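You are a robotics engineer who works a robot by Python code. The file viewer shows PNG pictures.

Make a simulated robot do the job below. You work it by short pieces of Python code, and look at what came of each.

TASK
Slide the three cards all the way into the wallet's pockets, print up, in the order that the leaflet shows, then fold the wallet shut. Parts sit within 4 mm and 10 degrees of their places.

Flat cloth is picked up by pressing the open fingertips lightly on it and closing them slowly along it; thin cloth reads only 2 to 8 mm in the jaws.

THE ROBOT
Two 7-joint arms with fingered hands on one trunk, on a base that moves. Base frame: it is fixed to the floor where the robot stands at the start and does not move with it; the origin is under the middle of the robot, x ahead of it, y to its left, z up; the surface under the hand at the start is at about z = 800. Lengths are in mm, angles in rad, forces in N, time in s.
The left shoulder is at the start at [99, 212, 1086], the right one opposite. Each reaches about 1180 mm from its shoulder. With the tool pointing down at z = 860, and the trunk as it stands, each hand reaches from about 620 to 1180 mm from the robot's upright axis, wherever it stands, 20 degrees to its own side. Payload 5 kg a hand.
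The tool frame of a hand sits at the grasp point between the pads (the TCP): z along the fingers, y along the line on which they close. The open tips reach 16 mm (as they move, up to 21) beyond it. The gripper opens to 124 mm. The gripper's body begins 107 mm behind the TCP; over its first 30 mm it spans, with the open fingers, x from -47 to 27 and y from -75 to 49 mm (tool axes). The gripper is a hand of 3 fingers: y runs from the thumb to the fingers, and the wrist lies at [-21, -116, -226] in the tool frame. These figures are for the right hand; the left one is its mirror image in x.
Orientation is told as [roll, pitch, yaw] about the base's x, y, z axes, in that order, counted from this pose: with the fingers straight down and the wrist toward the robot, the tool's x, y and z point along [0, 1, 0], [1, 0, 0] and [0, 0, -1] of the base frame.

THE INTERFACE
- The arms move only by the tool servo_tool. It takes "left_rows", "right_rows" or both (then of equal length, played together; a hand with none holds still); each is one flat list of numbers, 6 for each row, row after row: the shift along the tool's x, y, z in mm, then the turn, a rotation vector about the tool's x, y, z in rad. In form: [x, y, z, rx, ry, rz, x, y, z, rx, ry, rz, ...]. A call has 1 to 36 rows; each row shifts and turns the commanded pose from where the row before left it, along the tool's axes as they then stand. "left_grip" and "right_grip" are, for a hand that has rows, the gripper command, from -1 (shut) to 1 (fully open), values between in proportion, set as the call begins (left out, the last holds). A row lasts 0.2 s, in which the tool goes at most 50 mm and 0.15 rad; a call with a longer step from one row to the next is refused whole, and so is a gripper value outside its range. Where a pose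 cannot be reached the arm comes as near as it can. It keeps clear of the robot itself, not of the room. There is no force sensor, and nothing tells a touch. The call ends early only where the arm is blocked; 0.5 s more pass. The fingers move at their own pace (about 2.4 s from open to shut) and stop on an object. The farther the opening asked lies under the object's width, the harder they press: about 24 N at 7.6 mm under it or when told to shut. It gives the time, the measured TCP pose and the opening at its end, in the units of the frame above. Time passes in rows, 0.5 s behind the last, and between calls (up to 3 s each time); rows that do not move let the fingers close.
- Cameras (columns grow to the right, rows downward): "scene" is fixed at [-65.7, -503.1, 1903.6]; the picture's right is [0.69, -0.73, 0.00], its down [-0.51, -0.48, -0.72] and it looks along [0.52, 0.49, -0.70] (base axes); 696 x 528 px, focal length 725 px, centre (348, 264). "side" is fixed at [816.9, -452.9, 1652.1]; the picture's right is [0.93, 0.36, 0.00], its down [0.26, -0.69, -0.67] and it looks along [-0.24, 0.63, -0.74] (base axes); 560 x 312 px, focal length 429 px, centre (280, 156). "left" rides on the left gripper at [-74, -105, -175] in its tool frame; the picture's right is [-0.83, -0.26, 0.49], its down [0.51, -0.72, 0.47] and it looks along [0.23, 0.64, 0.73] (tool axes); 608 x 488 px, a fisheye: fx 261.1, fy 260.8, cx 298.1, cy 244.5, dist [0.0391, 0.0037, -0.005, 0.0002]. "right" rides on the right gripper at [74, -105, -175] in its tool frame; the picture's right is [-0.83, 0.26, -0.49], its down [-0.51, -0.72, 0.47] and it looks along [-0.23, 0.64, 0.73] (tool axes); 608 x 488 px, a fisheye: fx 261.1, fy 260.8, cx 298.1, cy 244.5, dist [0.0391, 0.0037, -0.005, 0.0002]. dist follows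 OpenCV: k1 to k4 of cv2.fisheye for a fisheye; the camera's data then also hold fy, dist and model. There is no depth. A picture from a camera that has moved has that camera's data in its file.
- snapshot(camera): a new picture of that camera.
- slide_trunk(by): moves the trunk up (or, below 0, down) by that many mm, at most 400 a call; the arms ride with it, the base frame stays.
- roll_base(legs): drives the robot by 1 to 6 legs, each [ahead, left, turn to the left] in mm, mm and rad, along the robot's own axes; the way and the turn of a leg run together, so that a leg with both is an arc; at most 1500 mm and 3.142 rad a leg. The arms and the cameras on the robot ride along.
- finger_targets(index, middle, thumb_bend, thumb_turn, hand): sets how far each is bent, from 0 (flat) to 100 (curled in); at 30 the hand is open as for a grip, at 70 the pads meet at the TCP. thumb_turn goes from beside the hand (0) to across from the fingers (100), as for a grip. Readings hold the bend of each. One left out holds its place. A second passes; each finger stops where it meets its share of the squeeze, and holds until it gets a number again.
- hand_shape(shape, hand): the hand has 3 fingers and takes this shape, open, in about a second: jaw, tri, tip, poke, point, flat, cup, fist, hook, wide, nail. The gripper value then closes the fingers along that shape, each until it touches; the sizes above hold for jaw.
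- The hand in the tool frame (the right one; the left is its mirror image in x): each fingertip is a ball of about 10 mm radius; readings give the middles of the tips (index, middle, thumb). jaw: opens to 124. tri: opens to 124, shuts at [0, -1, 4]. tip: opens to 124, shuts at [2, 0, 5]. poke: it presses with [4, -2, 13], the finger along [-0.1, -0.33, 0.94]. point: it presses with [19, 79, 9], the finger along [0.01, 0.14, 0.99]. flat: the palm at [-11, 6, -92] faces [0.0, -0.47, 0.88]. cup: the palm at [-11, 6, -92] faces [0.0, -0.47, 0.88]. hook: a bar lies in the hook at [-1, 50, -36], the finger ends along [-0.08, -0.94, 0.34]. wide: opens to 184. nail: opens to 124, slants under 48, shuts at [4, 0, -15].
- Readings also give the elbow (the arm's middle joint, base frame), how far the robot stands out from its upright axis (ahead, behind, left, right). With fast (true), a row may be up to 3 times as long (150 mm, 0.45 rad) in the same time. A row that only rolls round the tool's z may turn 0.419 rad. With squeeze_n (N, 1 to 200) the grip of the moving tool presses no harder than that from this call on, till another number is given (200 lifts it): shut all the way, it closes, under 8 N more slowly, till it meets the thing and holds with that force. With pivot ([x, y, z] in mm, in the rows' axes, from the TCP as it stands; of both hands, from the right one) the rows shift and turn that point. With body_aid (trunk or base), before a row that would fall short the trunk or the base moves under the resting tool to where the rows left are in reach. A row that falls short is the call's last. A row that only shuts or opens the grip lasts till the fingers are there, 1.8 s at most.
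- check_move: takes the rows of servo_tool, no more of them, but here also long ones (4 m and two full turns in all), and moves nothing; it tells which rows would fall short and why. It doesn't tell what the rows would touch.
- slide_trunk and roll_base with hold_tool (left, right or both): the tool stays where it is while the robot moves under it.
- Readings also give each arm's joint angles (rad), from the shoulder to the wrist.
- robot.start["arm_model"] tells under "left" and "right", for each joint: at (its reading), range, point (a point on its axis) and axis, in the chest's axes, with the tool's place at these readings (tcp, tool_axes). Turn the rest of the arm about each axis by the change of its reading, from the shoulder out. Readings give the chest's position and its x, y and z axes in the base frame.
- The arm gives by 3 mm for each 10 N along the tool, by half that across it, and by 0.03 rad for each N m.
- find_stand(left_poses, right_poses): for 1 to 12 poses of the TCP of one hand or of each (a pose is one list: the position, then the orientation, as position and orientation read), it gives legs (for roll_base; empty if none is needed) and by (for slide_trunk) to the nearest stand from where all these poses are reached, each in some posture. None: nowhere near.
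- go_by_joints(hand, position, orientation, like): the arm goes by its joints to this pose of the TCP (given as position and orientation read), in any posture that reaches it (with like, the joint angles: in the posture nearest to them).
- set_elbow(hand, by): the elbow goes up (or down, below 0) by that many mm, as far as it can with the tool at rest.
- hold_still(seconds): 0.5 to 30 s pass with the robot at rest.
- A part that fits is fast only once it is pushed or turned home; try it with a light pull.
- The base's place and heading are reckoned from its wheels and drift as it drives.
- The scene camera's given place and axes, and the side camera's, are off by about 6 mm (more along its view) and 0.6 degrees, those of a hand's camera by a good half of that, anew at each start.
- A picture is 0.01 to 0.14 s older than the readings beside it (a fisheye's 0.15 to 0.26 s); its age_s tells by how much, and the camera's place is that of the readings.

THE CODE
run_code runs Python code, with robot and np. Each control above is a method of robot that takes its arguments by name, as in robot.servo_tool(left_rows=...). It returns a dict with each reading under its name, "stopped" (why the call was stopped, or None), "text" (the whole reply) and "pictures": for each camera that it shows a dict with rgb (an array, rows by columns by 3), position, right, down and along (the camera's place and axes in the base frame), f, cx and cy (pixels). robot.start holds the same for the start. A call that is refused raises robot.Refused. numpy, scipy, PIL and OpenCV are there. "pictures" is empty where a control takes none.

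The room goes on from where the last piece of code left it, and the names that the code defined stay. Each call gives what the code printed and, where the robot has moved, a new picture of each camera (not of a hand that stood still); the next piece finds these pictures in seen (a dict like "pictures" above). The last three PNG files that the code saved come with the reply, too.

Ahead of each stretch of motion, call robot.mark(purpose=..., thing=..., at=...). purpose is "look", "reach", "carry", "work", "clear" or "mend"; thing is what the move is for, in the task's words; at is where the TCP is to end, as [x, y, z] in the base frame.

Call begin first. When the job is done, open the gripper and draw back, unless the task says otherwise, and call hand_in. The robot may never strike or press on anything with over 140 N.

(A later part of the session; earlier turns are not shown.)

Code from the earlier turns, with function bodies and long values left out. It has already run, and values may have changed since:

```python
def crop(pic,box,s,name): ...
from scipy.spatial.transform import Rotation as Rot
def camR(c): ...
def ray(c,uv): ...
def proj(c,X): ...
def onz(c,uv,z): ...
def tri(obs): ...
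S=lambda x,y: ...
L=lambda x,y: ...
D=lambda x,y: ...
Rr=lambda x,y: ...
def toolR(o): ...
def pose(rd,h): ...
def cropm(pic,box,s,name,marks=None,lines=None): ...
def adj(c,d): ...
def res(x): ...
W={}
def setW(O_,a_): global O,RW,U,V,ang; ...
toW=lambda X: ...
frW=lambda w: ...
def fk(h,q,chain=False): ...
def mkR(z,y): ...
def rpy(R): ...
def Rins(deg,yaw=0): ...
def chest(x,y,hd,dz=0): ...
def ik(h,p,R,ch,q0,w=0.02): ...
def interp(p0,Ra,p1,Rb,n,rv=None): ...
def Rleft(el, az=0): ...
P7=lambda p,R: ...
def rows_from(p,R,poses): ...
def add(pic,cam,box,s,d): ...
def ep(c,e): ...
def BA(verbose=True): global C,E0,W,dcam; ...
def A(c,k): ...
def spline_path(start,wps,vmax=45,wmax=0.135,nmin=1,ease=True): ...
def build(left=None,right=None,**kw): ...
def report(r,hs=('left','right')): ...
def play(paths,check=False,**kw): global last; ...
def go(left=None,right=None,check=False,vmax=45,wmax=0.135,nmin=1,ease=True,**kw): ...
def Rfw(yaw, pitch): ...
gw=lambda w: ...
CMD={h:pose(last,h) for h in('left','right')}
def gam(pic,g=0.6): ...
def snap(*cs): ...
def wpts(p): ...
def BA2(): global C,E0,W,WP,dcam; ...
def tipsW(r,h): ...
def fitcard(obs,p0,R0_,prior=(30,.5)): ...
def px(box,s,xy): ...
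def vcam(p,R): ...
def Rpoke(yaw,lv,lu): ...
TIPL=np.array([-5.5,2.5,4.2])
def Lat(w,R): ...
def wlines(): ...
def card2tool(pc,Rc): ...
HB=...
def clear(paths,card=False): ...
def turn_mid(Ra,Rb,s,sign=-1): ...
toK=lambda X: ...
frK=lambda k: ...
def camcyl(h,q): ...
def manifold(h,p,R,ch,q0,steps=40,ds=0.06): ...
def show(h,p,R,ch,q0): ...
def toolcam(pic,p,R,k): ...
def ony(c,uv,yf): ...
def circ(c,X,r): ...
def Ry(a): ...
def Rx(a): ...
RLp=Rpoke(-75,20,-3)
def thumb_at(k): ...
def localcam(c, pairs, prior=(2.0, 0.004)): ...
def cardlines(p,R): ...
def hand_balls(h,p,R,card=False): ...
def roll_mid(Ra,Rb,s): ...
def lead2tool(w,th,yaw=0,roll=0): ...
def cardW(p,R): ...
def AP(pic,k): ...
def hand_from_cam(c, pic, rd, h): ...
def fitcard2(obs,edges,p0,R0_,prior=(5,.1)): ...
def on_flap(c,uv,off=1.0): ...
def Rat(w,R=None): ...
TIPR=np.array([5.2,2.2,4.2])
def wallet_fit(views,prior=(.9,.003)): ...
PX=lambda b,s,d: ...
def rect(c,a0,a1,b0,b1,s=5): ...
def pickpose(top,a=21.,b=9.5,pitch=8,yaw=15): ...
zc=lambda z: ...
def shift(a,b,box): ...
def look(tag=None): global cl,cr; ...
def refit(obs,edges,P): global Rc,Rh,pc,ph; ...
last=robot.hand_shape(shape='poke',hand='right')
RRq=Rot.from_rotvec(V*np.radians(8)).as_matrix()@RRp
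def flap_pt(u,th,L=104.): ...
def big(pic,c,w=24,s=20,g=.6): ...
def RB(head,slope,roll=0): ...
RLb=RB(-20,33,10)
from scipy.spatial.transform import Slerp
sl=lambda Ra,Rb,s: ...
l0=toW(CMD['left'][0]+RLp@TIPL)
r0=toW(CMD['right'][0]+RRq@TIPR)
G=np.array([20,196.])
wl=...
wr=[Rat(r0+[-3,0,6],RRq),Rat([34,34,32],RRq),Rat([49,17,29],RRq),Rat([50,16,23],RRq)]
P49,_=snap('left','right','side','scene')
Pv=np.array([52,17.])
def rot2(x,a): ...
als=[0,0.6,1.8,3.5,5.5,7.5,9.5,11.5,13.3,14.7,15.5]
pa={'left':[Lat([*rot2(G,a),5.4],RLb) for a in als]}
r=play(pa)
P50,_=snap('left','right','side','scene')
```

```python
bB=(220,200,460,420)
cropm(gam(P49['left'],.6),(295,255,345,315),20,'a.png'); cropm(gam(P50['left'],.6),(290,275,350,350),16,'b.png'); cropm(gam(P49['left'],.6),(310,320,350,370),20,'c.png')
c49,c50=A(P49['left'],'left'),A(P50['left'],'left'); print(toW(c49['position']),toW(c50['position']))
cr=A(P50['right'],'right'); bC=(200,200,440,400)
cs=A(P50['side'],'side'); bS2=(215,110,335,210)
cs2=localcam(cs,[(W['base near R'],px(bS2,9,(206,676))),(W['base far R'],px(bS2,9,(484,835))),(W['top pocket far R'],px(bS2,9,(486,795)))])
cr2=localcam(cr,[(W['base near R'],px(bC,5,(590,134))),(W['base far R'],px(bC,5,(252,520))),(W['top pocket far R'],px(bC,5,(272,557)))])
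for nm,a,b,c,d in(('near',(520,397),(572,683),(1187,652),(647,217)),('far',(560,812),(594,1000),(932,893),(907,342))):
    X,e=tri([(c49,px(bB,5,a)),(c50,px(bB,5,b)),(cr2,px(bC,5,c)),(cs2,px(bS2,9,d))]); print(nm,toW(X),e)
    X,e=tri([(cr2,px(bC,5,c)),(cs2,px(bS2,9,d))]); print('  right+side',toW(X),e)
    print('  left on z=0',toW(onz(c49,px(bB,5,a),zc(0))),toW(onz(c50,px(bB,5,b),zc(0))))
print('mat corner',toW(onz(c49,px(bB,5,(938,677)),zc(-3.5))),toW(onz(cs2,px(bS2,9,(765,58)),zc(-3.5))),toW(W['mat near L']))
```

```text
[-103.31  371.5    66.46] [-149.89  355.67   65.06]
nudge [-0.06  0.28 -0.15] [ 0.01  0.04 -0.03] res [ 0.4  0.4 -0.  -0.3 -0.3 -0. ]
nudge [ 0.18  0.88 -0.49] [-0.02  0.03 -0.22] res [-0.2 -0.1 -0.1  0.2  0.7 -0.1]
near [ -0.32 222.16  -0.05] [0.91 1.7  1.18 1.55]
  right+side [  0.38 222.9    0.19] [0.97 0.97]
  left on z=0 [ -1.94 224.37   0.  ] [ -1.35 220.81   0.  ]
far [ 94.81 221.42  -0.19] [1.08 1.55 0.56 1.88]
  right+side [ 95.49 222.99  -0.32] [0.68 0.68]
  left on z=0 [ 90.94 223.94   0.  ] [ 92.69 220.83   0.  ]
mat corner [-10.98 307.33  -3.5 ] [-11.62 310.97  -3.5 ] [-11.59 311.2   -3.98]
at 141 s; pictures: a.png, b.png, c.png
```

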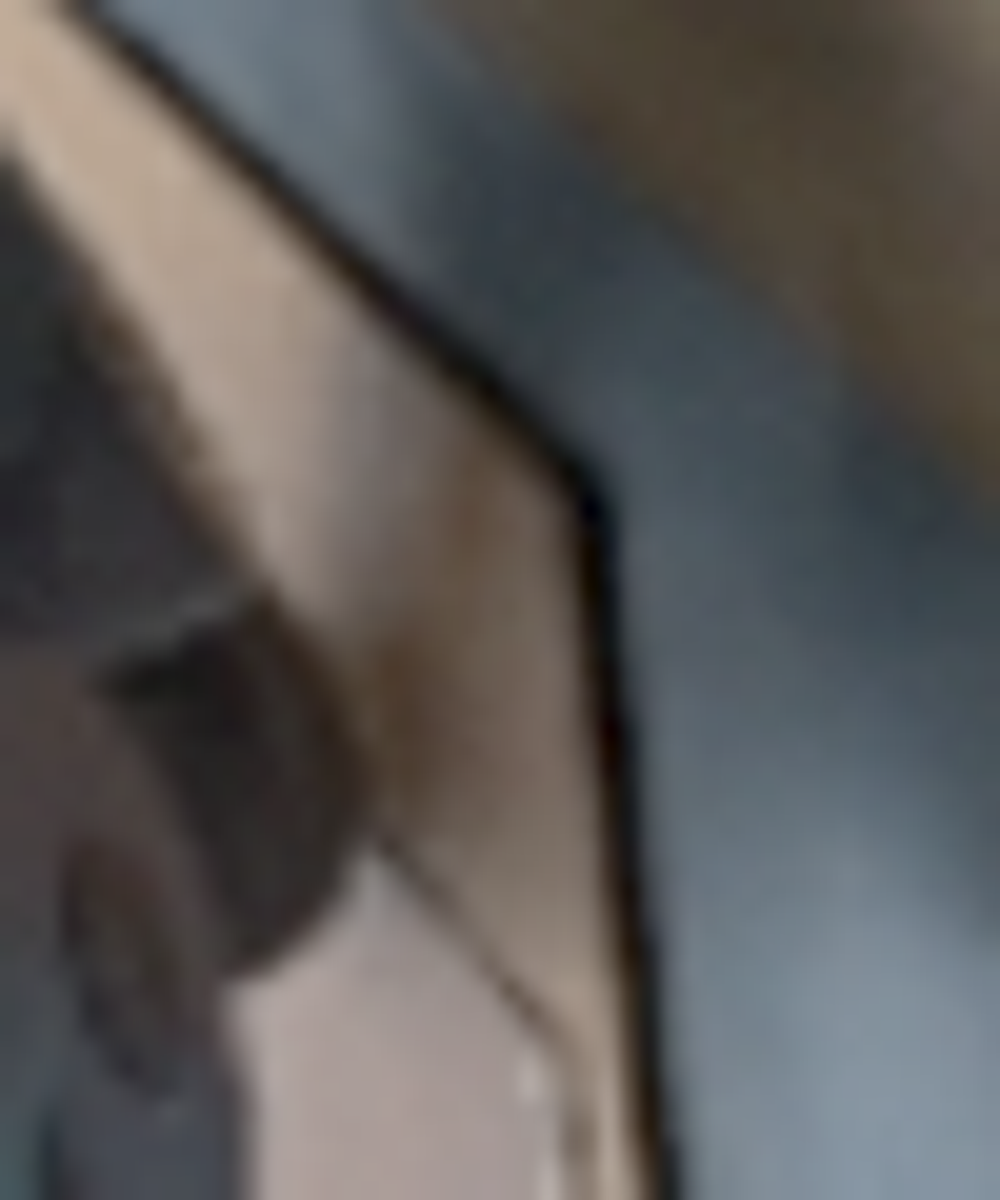

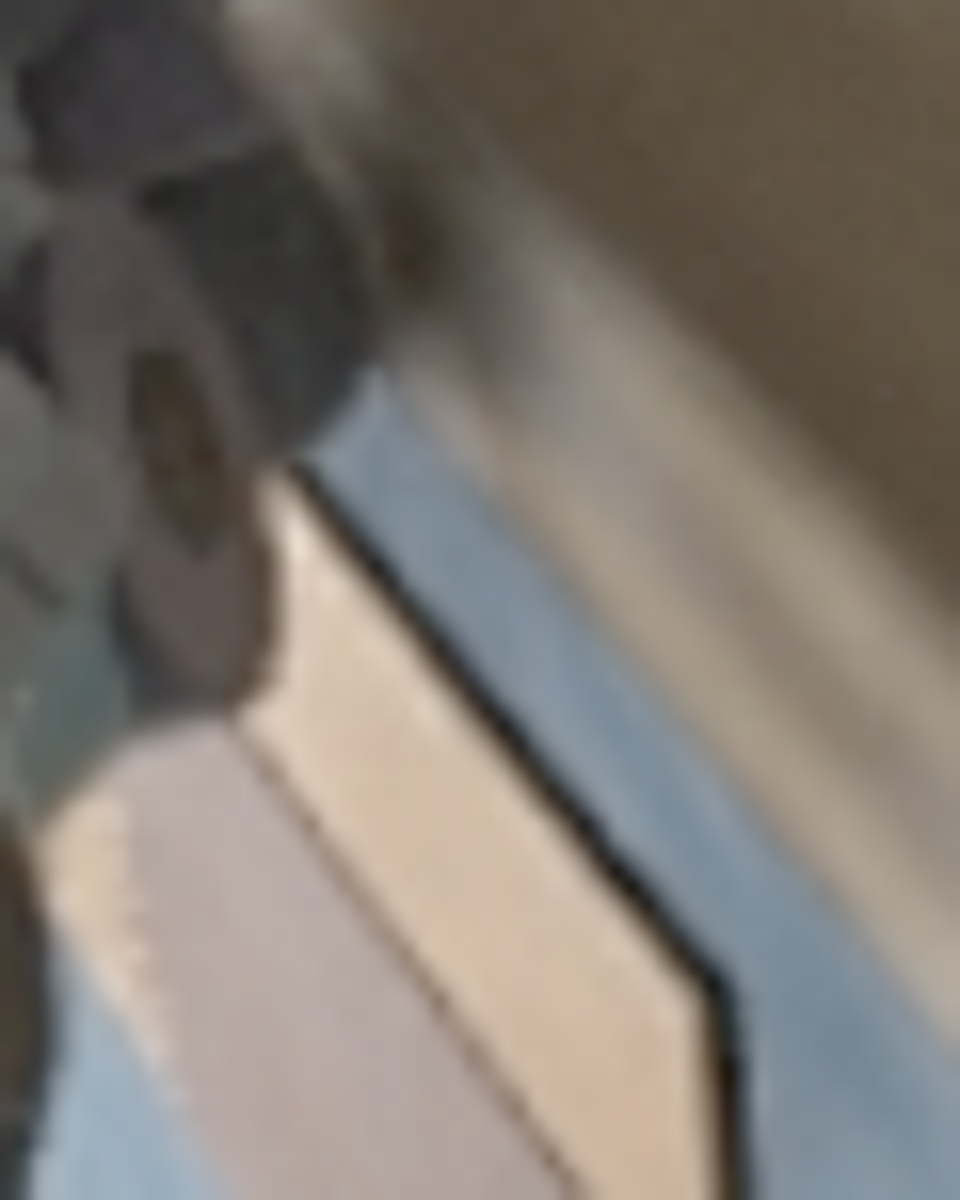

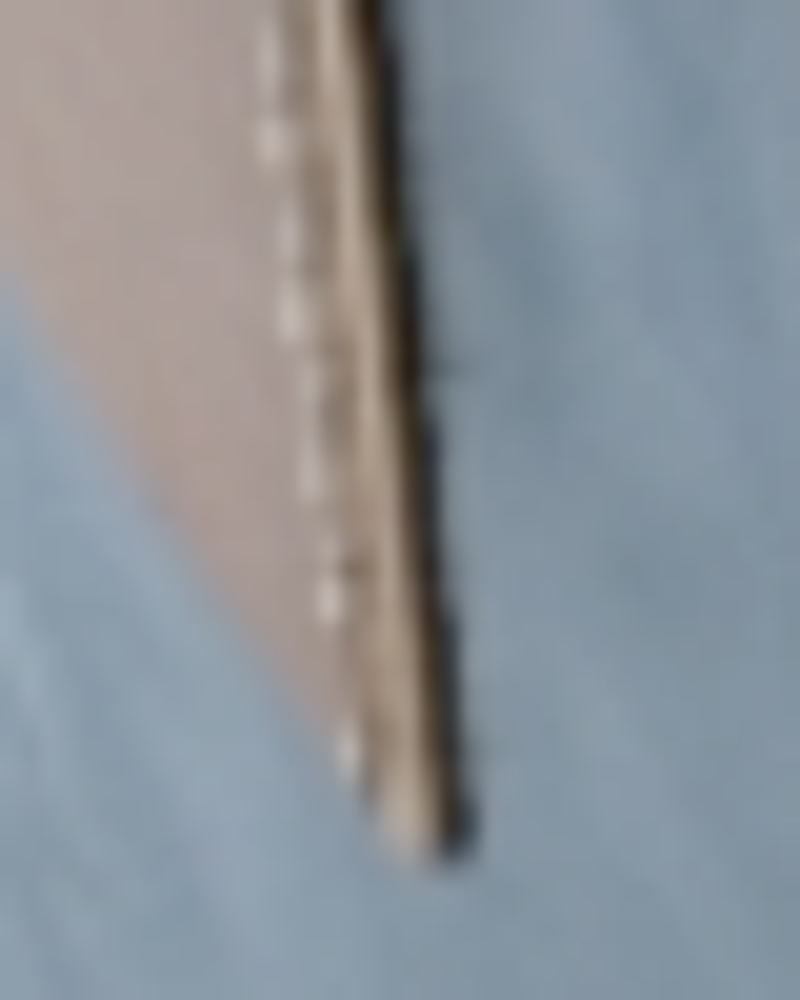

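```python
W['flap near']=frW([0,222,0]); W['flap far']=frW([95,222,0])
for P,c,pts,rd in((P49,c49,((px((295,255),20,(572,490))),px((310,320),20,(425,868)),px(bB,5,(938,677))),None),(P50,c50,(px((290,275),16,(703,992)),px(bB,5,(592,1000)),px(bB,5,(950,1052))),None)):
    c2=localcam(c,list(zip([W['flap near'],W['flap far'],frW([-11.6,311,-2.2])],pts)),prior=(2.5,.004))
    print('cam',toW(c2['position']))
    for xy in((365,800),(345,880),(290,955),(300,660)):
        o,d=ray(c2,px((295,255),20,xy)); print('   rim',toW(o+d*219.5).round(1))
ph,Rh=hand_from_cam(c2,P50['left'],last,'left'); print('tip',toW(ph+Rh@np.array([-4.5,1,4.2])),'cmd',toW(CMD['left'][0]+RLb@TIPL))
print((proj(c2,ph+Rh@np.array([-4.5,1,4.2]))[0]-(295,255))*20)
```

```text
nudge [0.28 5.18 2.47] [ 0.5  -0.08 -0.07] res [-0.6  0.1  0.1 -1.1  0.2  0.2]
cam [-104.25  376.6    68.93]
   rim [ 20.8 208.2   4.2]
   rim [ 23.4 209.5   6.1]
   rim [ 25.6 210.1   9.1]
   rim [ 15.6 204.3   4.8]
nudge [-1.38  5.57  0.8 ] [ 0.06 -0.13 -0.02] res [-0.2  0.2 -0.1 -0.3  0.2  0. ]
cam [-152.54  360.76   65.87]
   rim [-26.  193.2   1.9]
   rim [-23.4 194.5   3.7]
   rim [-21.1 195.1   6.8]
   rim [-31.1 189.3   2.4]
tip [-27.62 190.84   6.94] cmd [-26.67 180.94   5.4 ]
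[226.58 780.7 ]
at 141 s; pictures: none, as the robot has not moved
```

```python
G=np.array([18,190.])
pa=build([Lat([-5,186,10],RLb),Lat([*G,8],RLb),Lat([*G,4.5],RLb)],None,vmax=16)
pa['left']+=[Lat([*G,2.4],RLb),Lat([*G,0.6],RLb)]
clear(pa)
robot.mark(purpose='mend',thing='wallet flap',at=pa['left'][-1][0].tolist())
r=play(pa); print(r['left_fingertips'][0],toW(tipsW(r,'left')[0]))
P51,_=snap('left','right','side')
cropm(gam(P51['left'],.6),(295,255,345,315),20,'a.png'); cropm(gam(P51['right'],.8),(380,290,450,360),14,'b.png')
c=A(P51['left'],'left'); print((proj(c,W['flap near'])[0]-(295,255))*20)
```

```text
hand-hand, left low, right low, over cards [(109, 2, 2, None), (108, 4, 2, None), (108, 4, 2, None), (107, 3, 2, None), (107, -1, 2, None), (106, -3, 2, None), (106, -5, 2, None)]
left W [ 19.28 194.93  14.24] err [1.08 3.4  6.45] rot err [-0.16 -0.44 -0.26] w 0.0 q [ 1.74  1.11 -1.18  1.61  2.25 -0.92 -2.45]
[-3.8, 1.1, 3.1] [ 19.6  194.36   9.26]
[646.47 632.15]
at 143 s; pictures: scene, left, side, a.png, b.png
```

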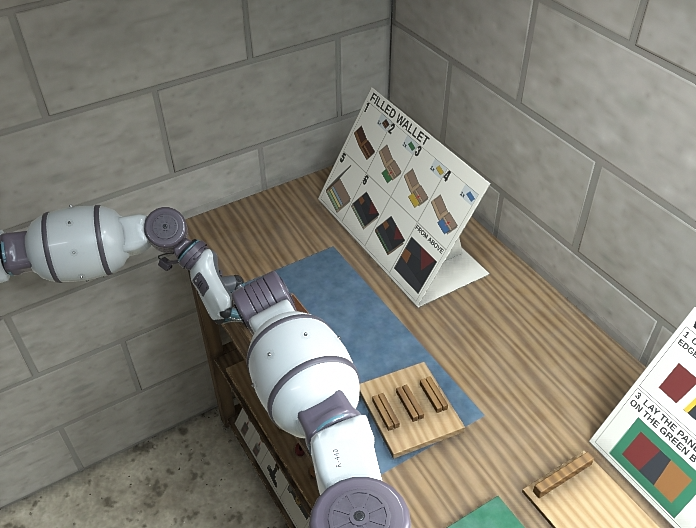

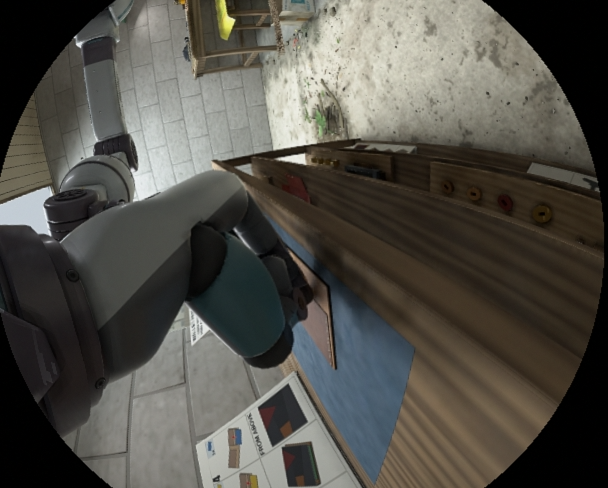

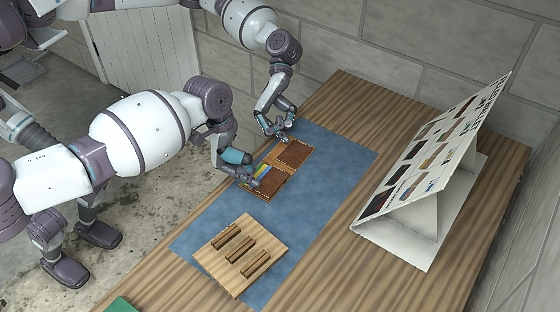

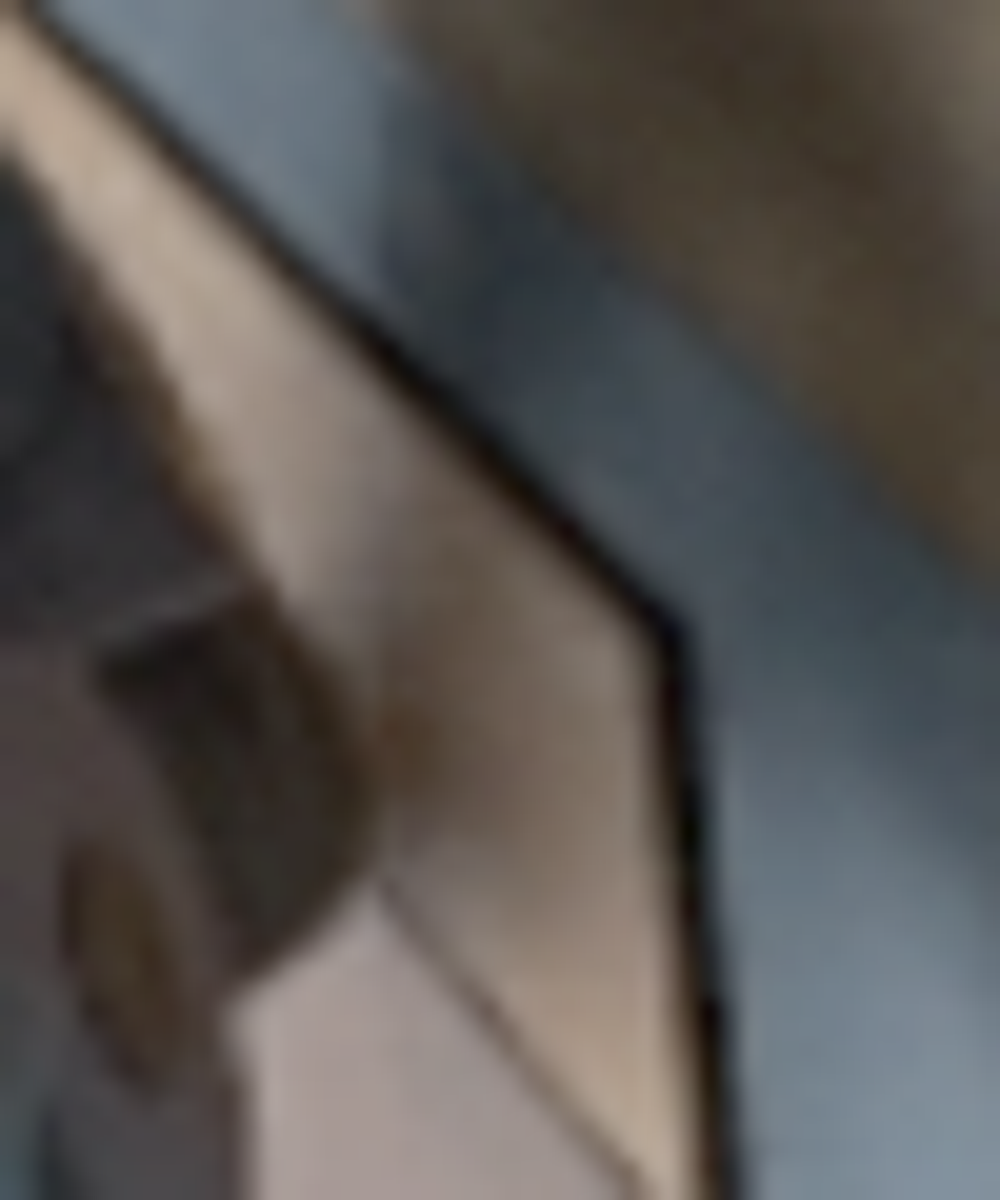

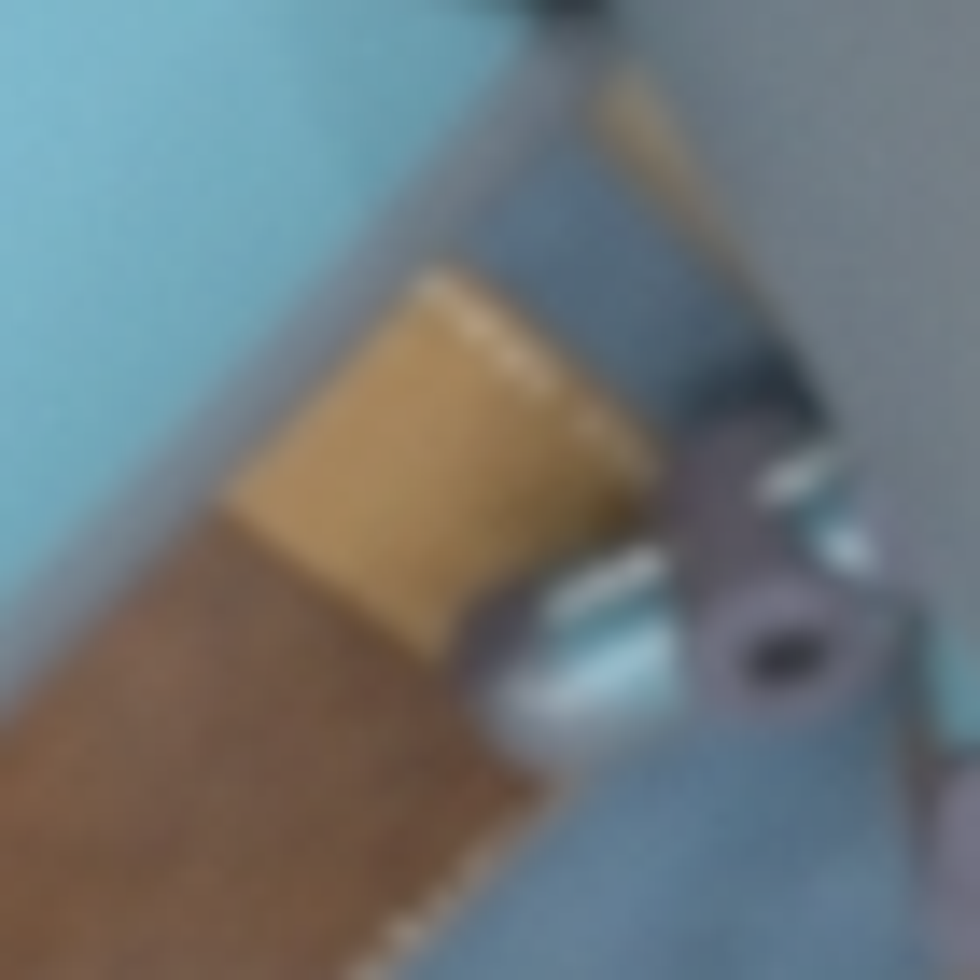

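```python
RLn=Rpoke(-90,8,0)
mid=(frW([35,198,52]),sl(RLb,RLn,.55))
robot.mark(purpose='mend',thing='wallet flap',at=frW([50,203,32]).tolist())
pa=build([Lat([18,190,16],RLb),mid],None,vmax=25,wmax=0.14); clear(pa)
r=play(pa)
last=robot.hand_shape(shape='nail',hand='left'); print(last['left_fingertips'],last['left_bend'],last['left_width'])
pa=build([(frW([46,202,42]),sl(RLb,RLn,.9)),(frW([50,203,28]),RLn)],None,vmax=25,wmax=0.12,nmin=8); clear(pa)
r=play(pa,left_grip=gw(40)); print(r['left_fingertips'],r['left_bend'],r['left_width'],toW(tipsW(r,'left')),r['left_elbow'])
P52,_=snap('left','right','side','scene')
cropm(P52['side'],(235,90,335,190),10,'a.png'); cropm(gam(P52['left'],.7),(220,200,460,420),5,'b.png'); cropm(gam(P52['right'],.8),(340,280,480,440),7,'c.png')
```

```text
hand-hand, left low, right low, over cards [(107, 3, 2, None), (110, 15, 2, None), (109, 24, 2, None), (109, 32, 2, None), (109, 36, 2, None), (109, 37, 2, None), (110, 38, 2, None)]
left W [ 37.52 203.33  51.64] err [ 2.52  5.33 -0.36] rot err [-0.03 -0.16 -0.08] w 0.0 q [ 1.98  0.95 -1.29  1.38  2.17 -1.24 -1.78]
[[0.1, 65.2, 4.8], [12.6, -4.5, -55.9], [0.1, -67.6, 2.5]] [33.0, 93.0, 35.0, 98.0] 111.5
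hand-hand, left low, right low, over cards [(110, 37, 2, None), (111, 37, 2, None), (114, 35, 2, None), (117, 33, 2, None), (121, 30, 2, None), (126, 25, 2, None), (128, 17, 2, None), (128, 13, 2, None)]
left W [ 52.03 206.72  27.54] err [ 2.03  3.72 -0.46] rot err [ 0.04 -0.06 -0.11] w 41.0 q [ 2.07  0.76 -1.42  1.03  2.23 -1.48 -1.48]
[[-4.2, 30.0, -15.1], [13.8, -4.7, -57.4], [-2.7, -30.9, -16.2]] [68.0, 93.0, 50.0, 100.0] 41.0 [[ 47.76 179.11  46.65]
 [ 65.8  219.3   83.75]
 [ 49.38 239.57  39.3 ]] [213.7, 590.3, 1038.0]
at 148 s; pictures: scene, left, side, a.png, b.png, c.png
```

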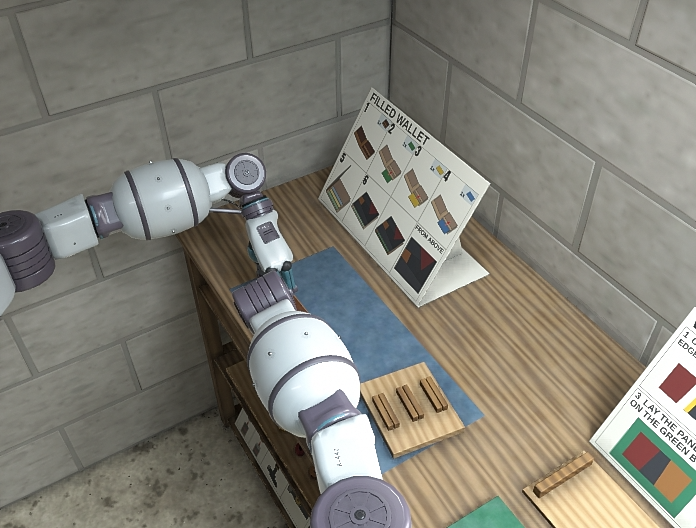

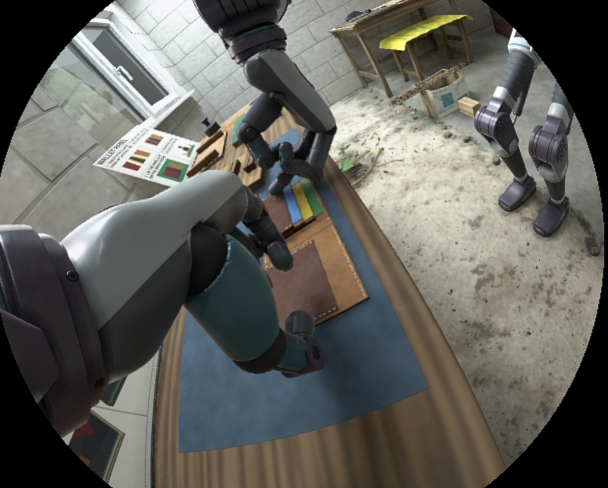

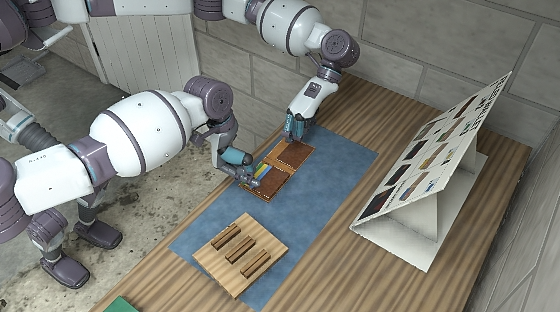

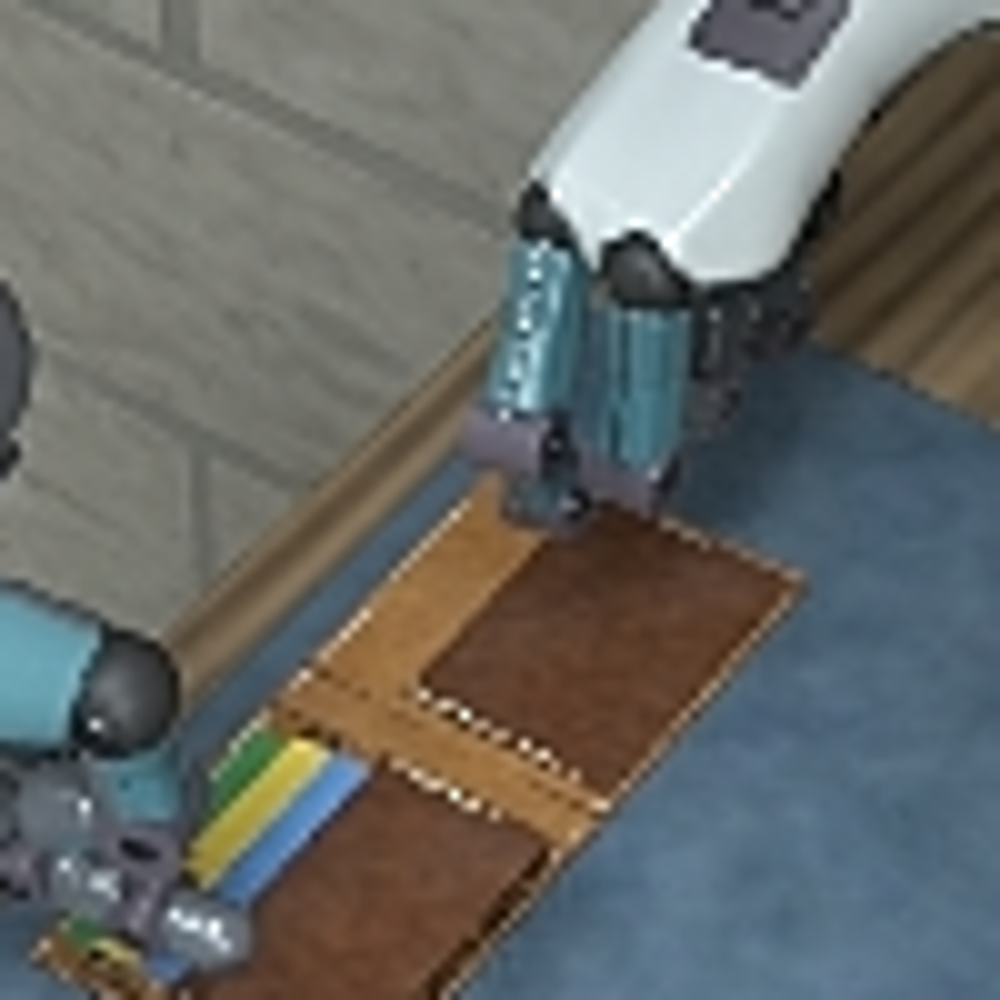

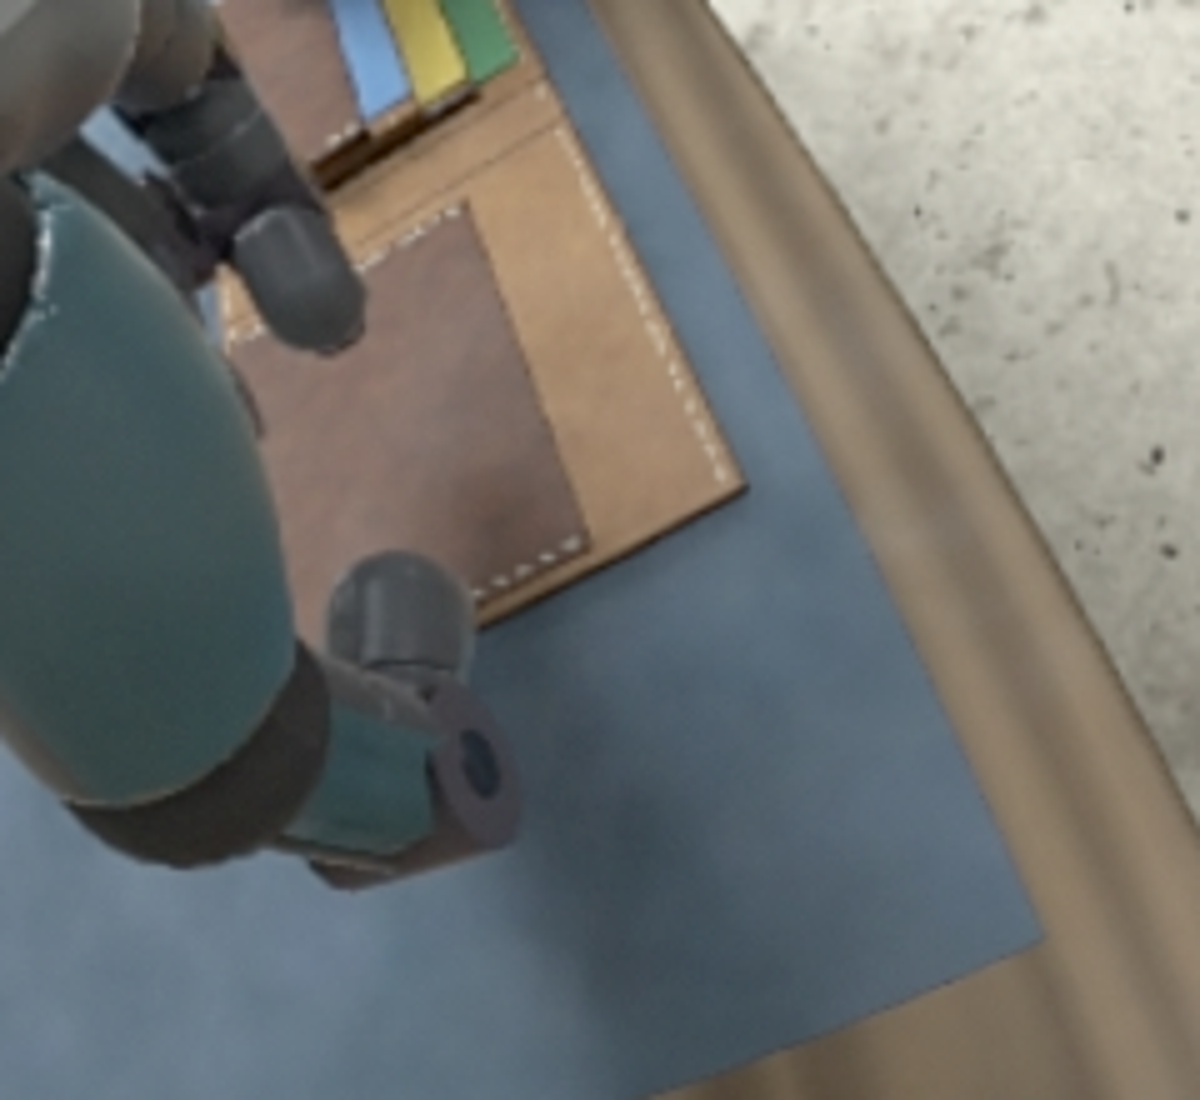

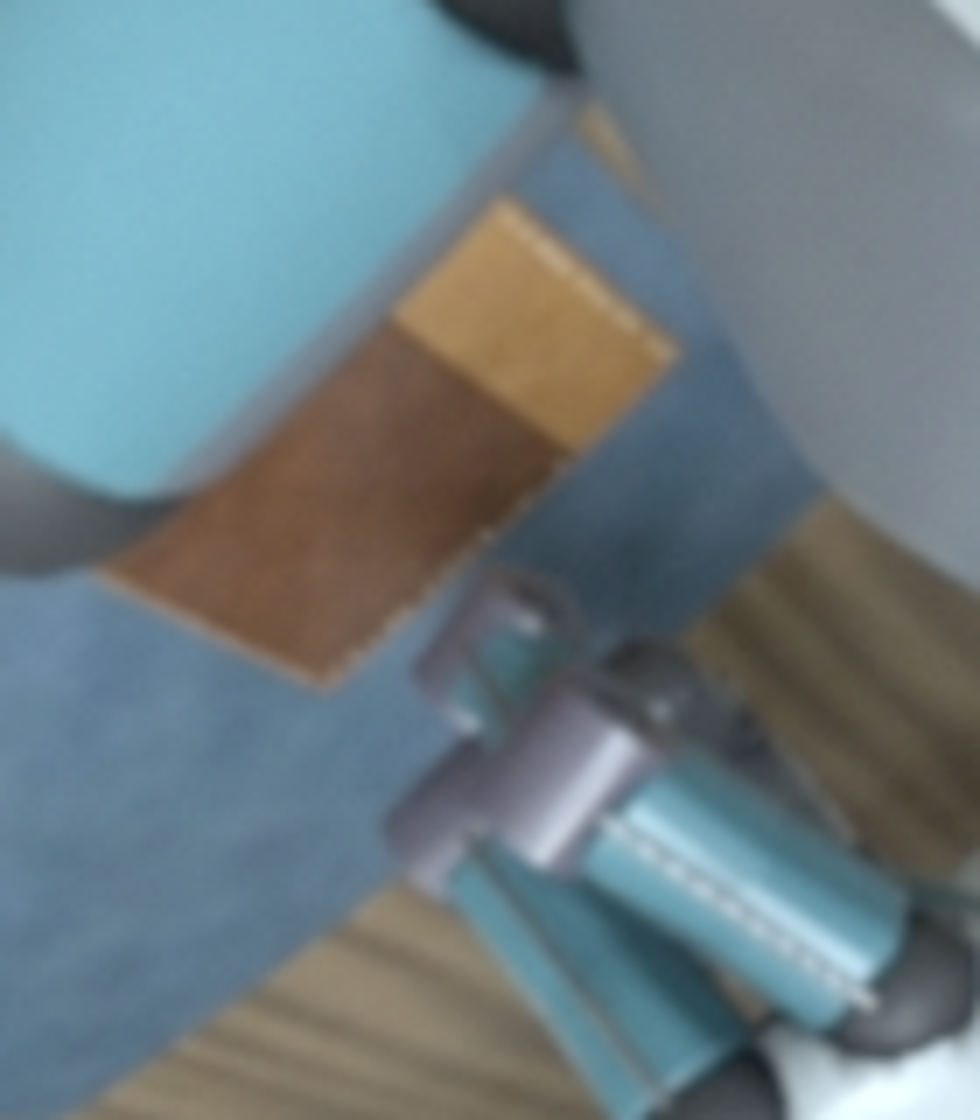

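```python
c=A(P52['left'],'left'); pm,Rm=pose(last,'left')
def on_tool_x(c,uv,x):
    o,d=ray(c,uv); o=(o-pm)@Rm; d=d@Rm; return o+d*(x-o[0])/d[0]
for x in(-12,-14,-16): print('IP side',on_tool_x(c,px(bB,5,(480,765)),x))
print('thumb ball',on_tool_x(c,px(bB,5,(401,622)),-2.7),(proj(c,pm+Rm@np.array([-2.7,-30.9,-16.2]))[0]-bB[:2])*5)
print('index ball',on_tool_x(c,px(bB,5,(315,300)),-4.2),(proj(c,pm+Rm@np.array([-4.2,30,-15.1]))[0]-bB[:2])*5)
cl2=localcam(c,[(W['flap near'],px(bB,5,(747,484))),(W['hinge2 near'],px(bB,5,(568,115))),(W['hinge1 near'],px(bB,5,(547,73))),(frW([-11.6,311,-2.2]),px(bB,5,(1044,937))),(W['top pocket near L'],px(bB,5,(366,128)))],prior=(2.5,.004))
ph,Rh=hand_from_cam(cl2,P52['left'],last,'left'); print('TCP',toW(ph),'tips',toW(ph+np.array(last['left_fingertips'])@Rh.T))
o,d=ray(cl2,px(bB,5,(401,622))); print('thumb by ray',toW(o+d*189))
cropm(gam(P52['left'],.55),(270,295,335,385),13,'a.png'); cropm(gam(P52['left'],.55),(245,205,305,280),14,'b.png')
```

```text
IP side [-12.   -60.2  -29.15]
IP side [-14.   -61.74 -34.05]
IP side [-16.   -63.27 -38.94]
thumb ball [ -2.7  -32.61 -18.  ] [403.94 614.4 ]
index ball [ -4.2   27.23 -17.07] [317.54 292.59]
nudge [-1.61  2.66  3.56] [-0.05  0.09  0.06] res [-0.7 -1.3 -0.2  0.2  0.   0.7  0.3  0.3  0.5 -0.6]
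TCP [ 49.7  209.15  30.87] tips [[ 45.4  181.51  49.93]
 [ 63.48 221.61  87.1 ]
 [ 47.08 241.98  42.69]]
thumb by ray [ 47.53 243.31  43.29]
at 148 s; pictures: a.png, b.png
```

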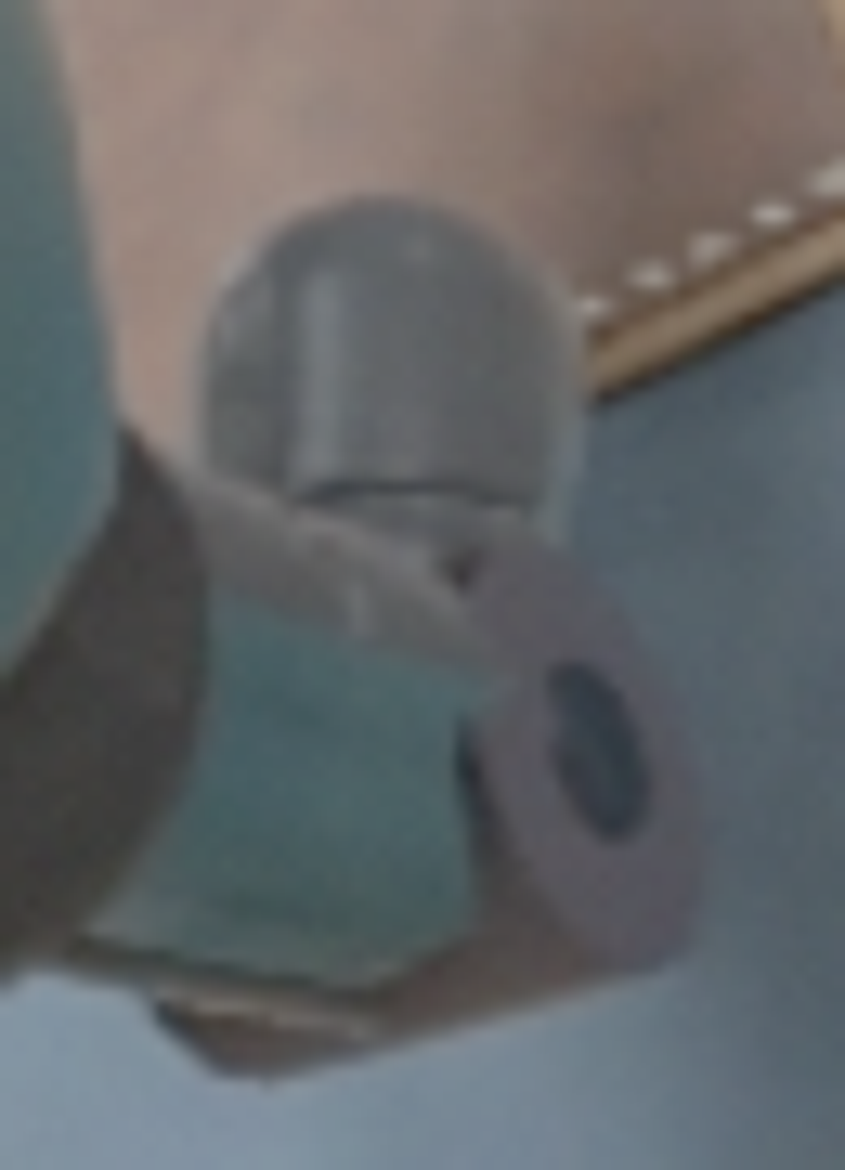

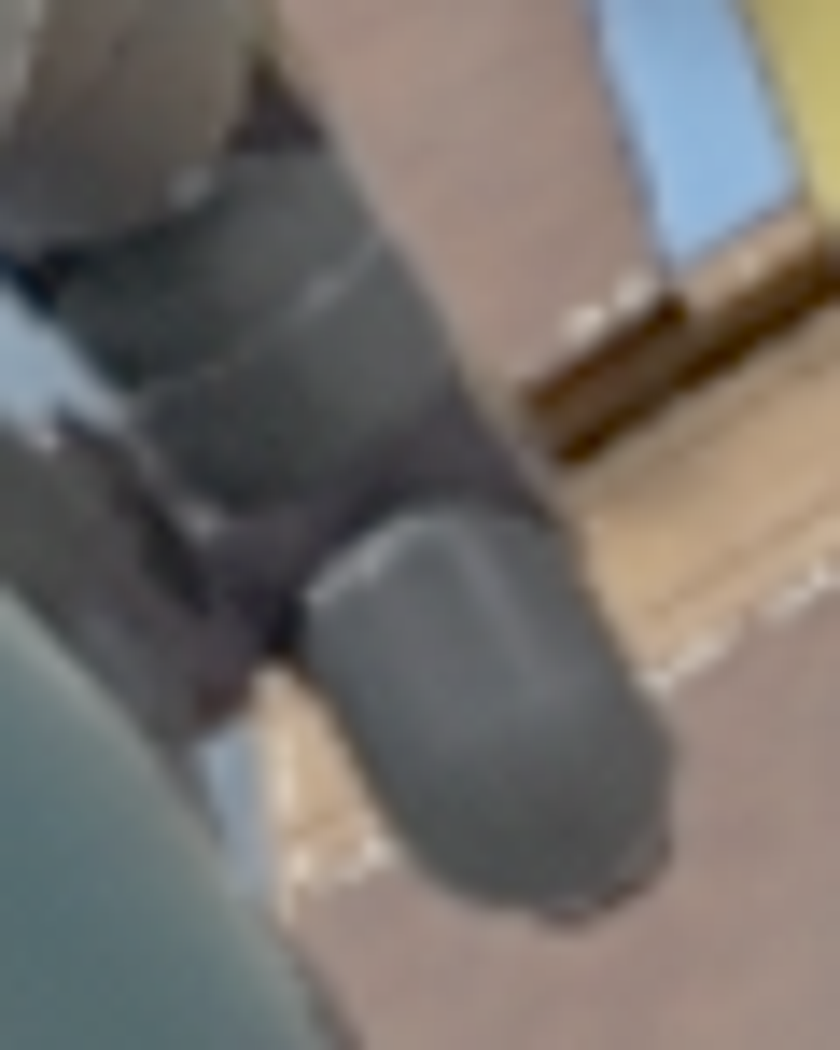

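```python
robot.mark(purpose='reach',thing='wallet flap',at=frW([50,197,-5]).tolist())
last=robot.finger_targets(index=92,hand='left'); print(last['left_fingertips'],last['left_bend'])
TH=np.array([-2.7,-31,-16.3])
def Tat(w,R): return (frW(w)-R@TH,R)
print(toW(CMD['left'][0]+RLn@TH))
RL0=Rpoke(-90,-2,0)
if abs(np.array(last['left_fingertips'][2])-TH).max()<3:
    pa=build([Tat([48,229,20],RL0),Tat([48,228,12.5],RL0)],None,vmax=10,wmax=0.07)
    r=play(pa); print(toW(tipsW(r,'left')),r['left_fingertips'],r['left_elbow'],camcyl('left',np.array(r['left_joint angles'])))
P53,_=snap('left','right','side')
cropm(gam(P53['left'],.6),(250,270,400,400),8,'a.png'); cropm(gam(P53['right'],.8),(360,280,470,400),9,'b.png'); cropm(P53['side'],(260,110,335,180),13,'c.png')
```

```text
[[-9.0, -3.4, -33.4], [13.8, -4.7, -57.4], [-2.8, -31.0, -17.1]] [83.0, 93.0, 50.0, 100.0]
[ 47.3  235.97  39.83]
left W [ 51.52 201.15  -4.76] err [0.82 3.56 0.11] rot err [ 0.01 -0.23 -0.13] w 22.8 q [ 2.08  0.75 -1.47  1.11  2.09 -1.42 -1.41]
[[ 44.15 217.26  47.01]
 [ 65.1  203.8   52.83]
 [ 48.72 231.53  13.41]] [[-7.2, -17.9, -51.2], [13.8, -4.7, -57.4], [-2.8, -31.0, -17.1]] [215.4, 588.0, 1043.5] (90, 61)
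at 151 s; pictures: scene, left, side, a.png, b.png, c.png
```

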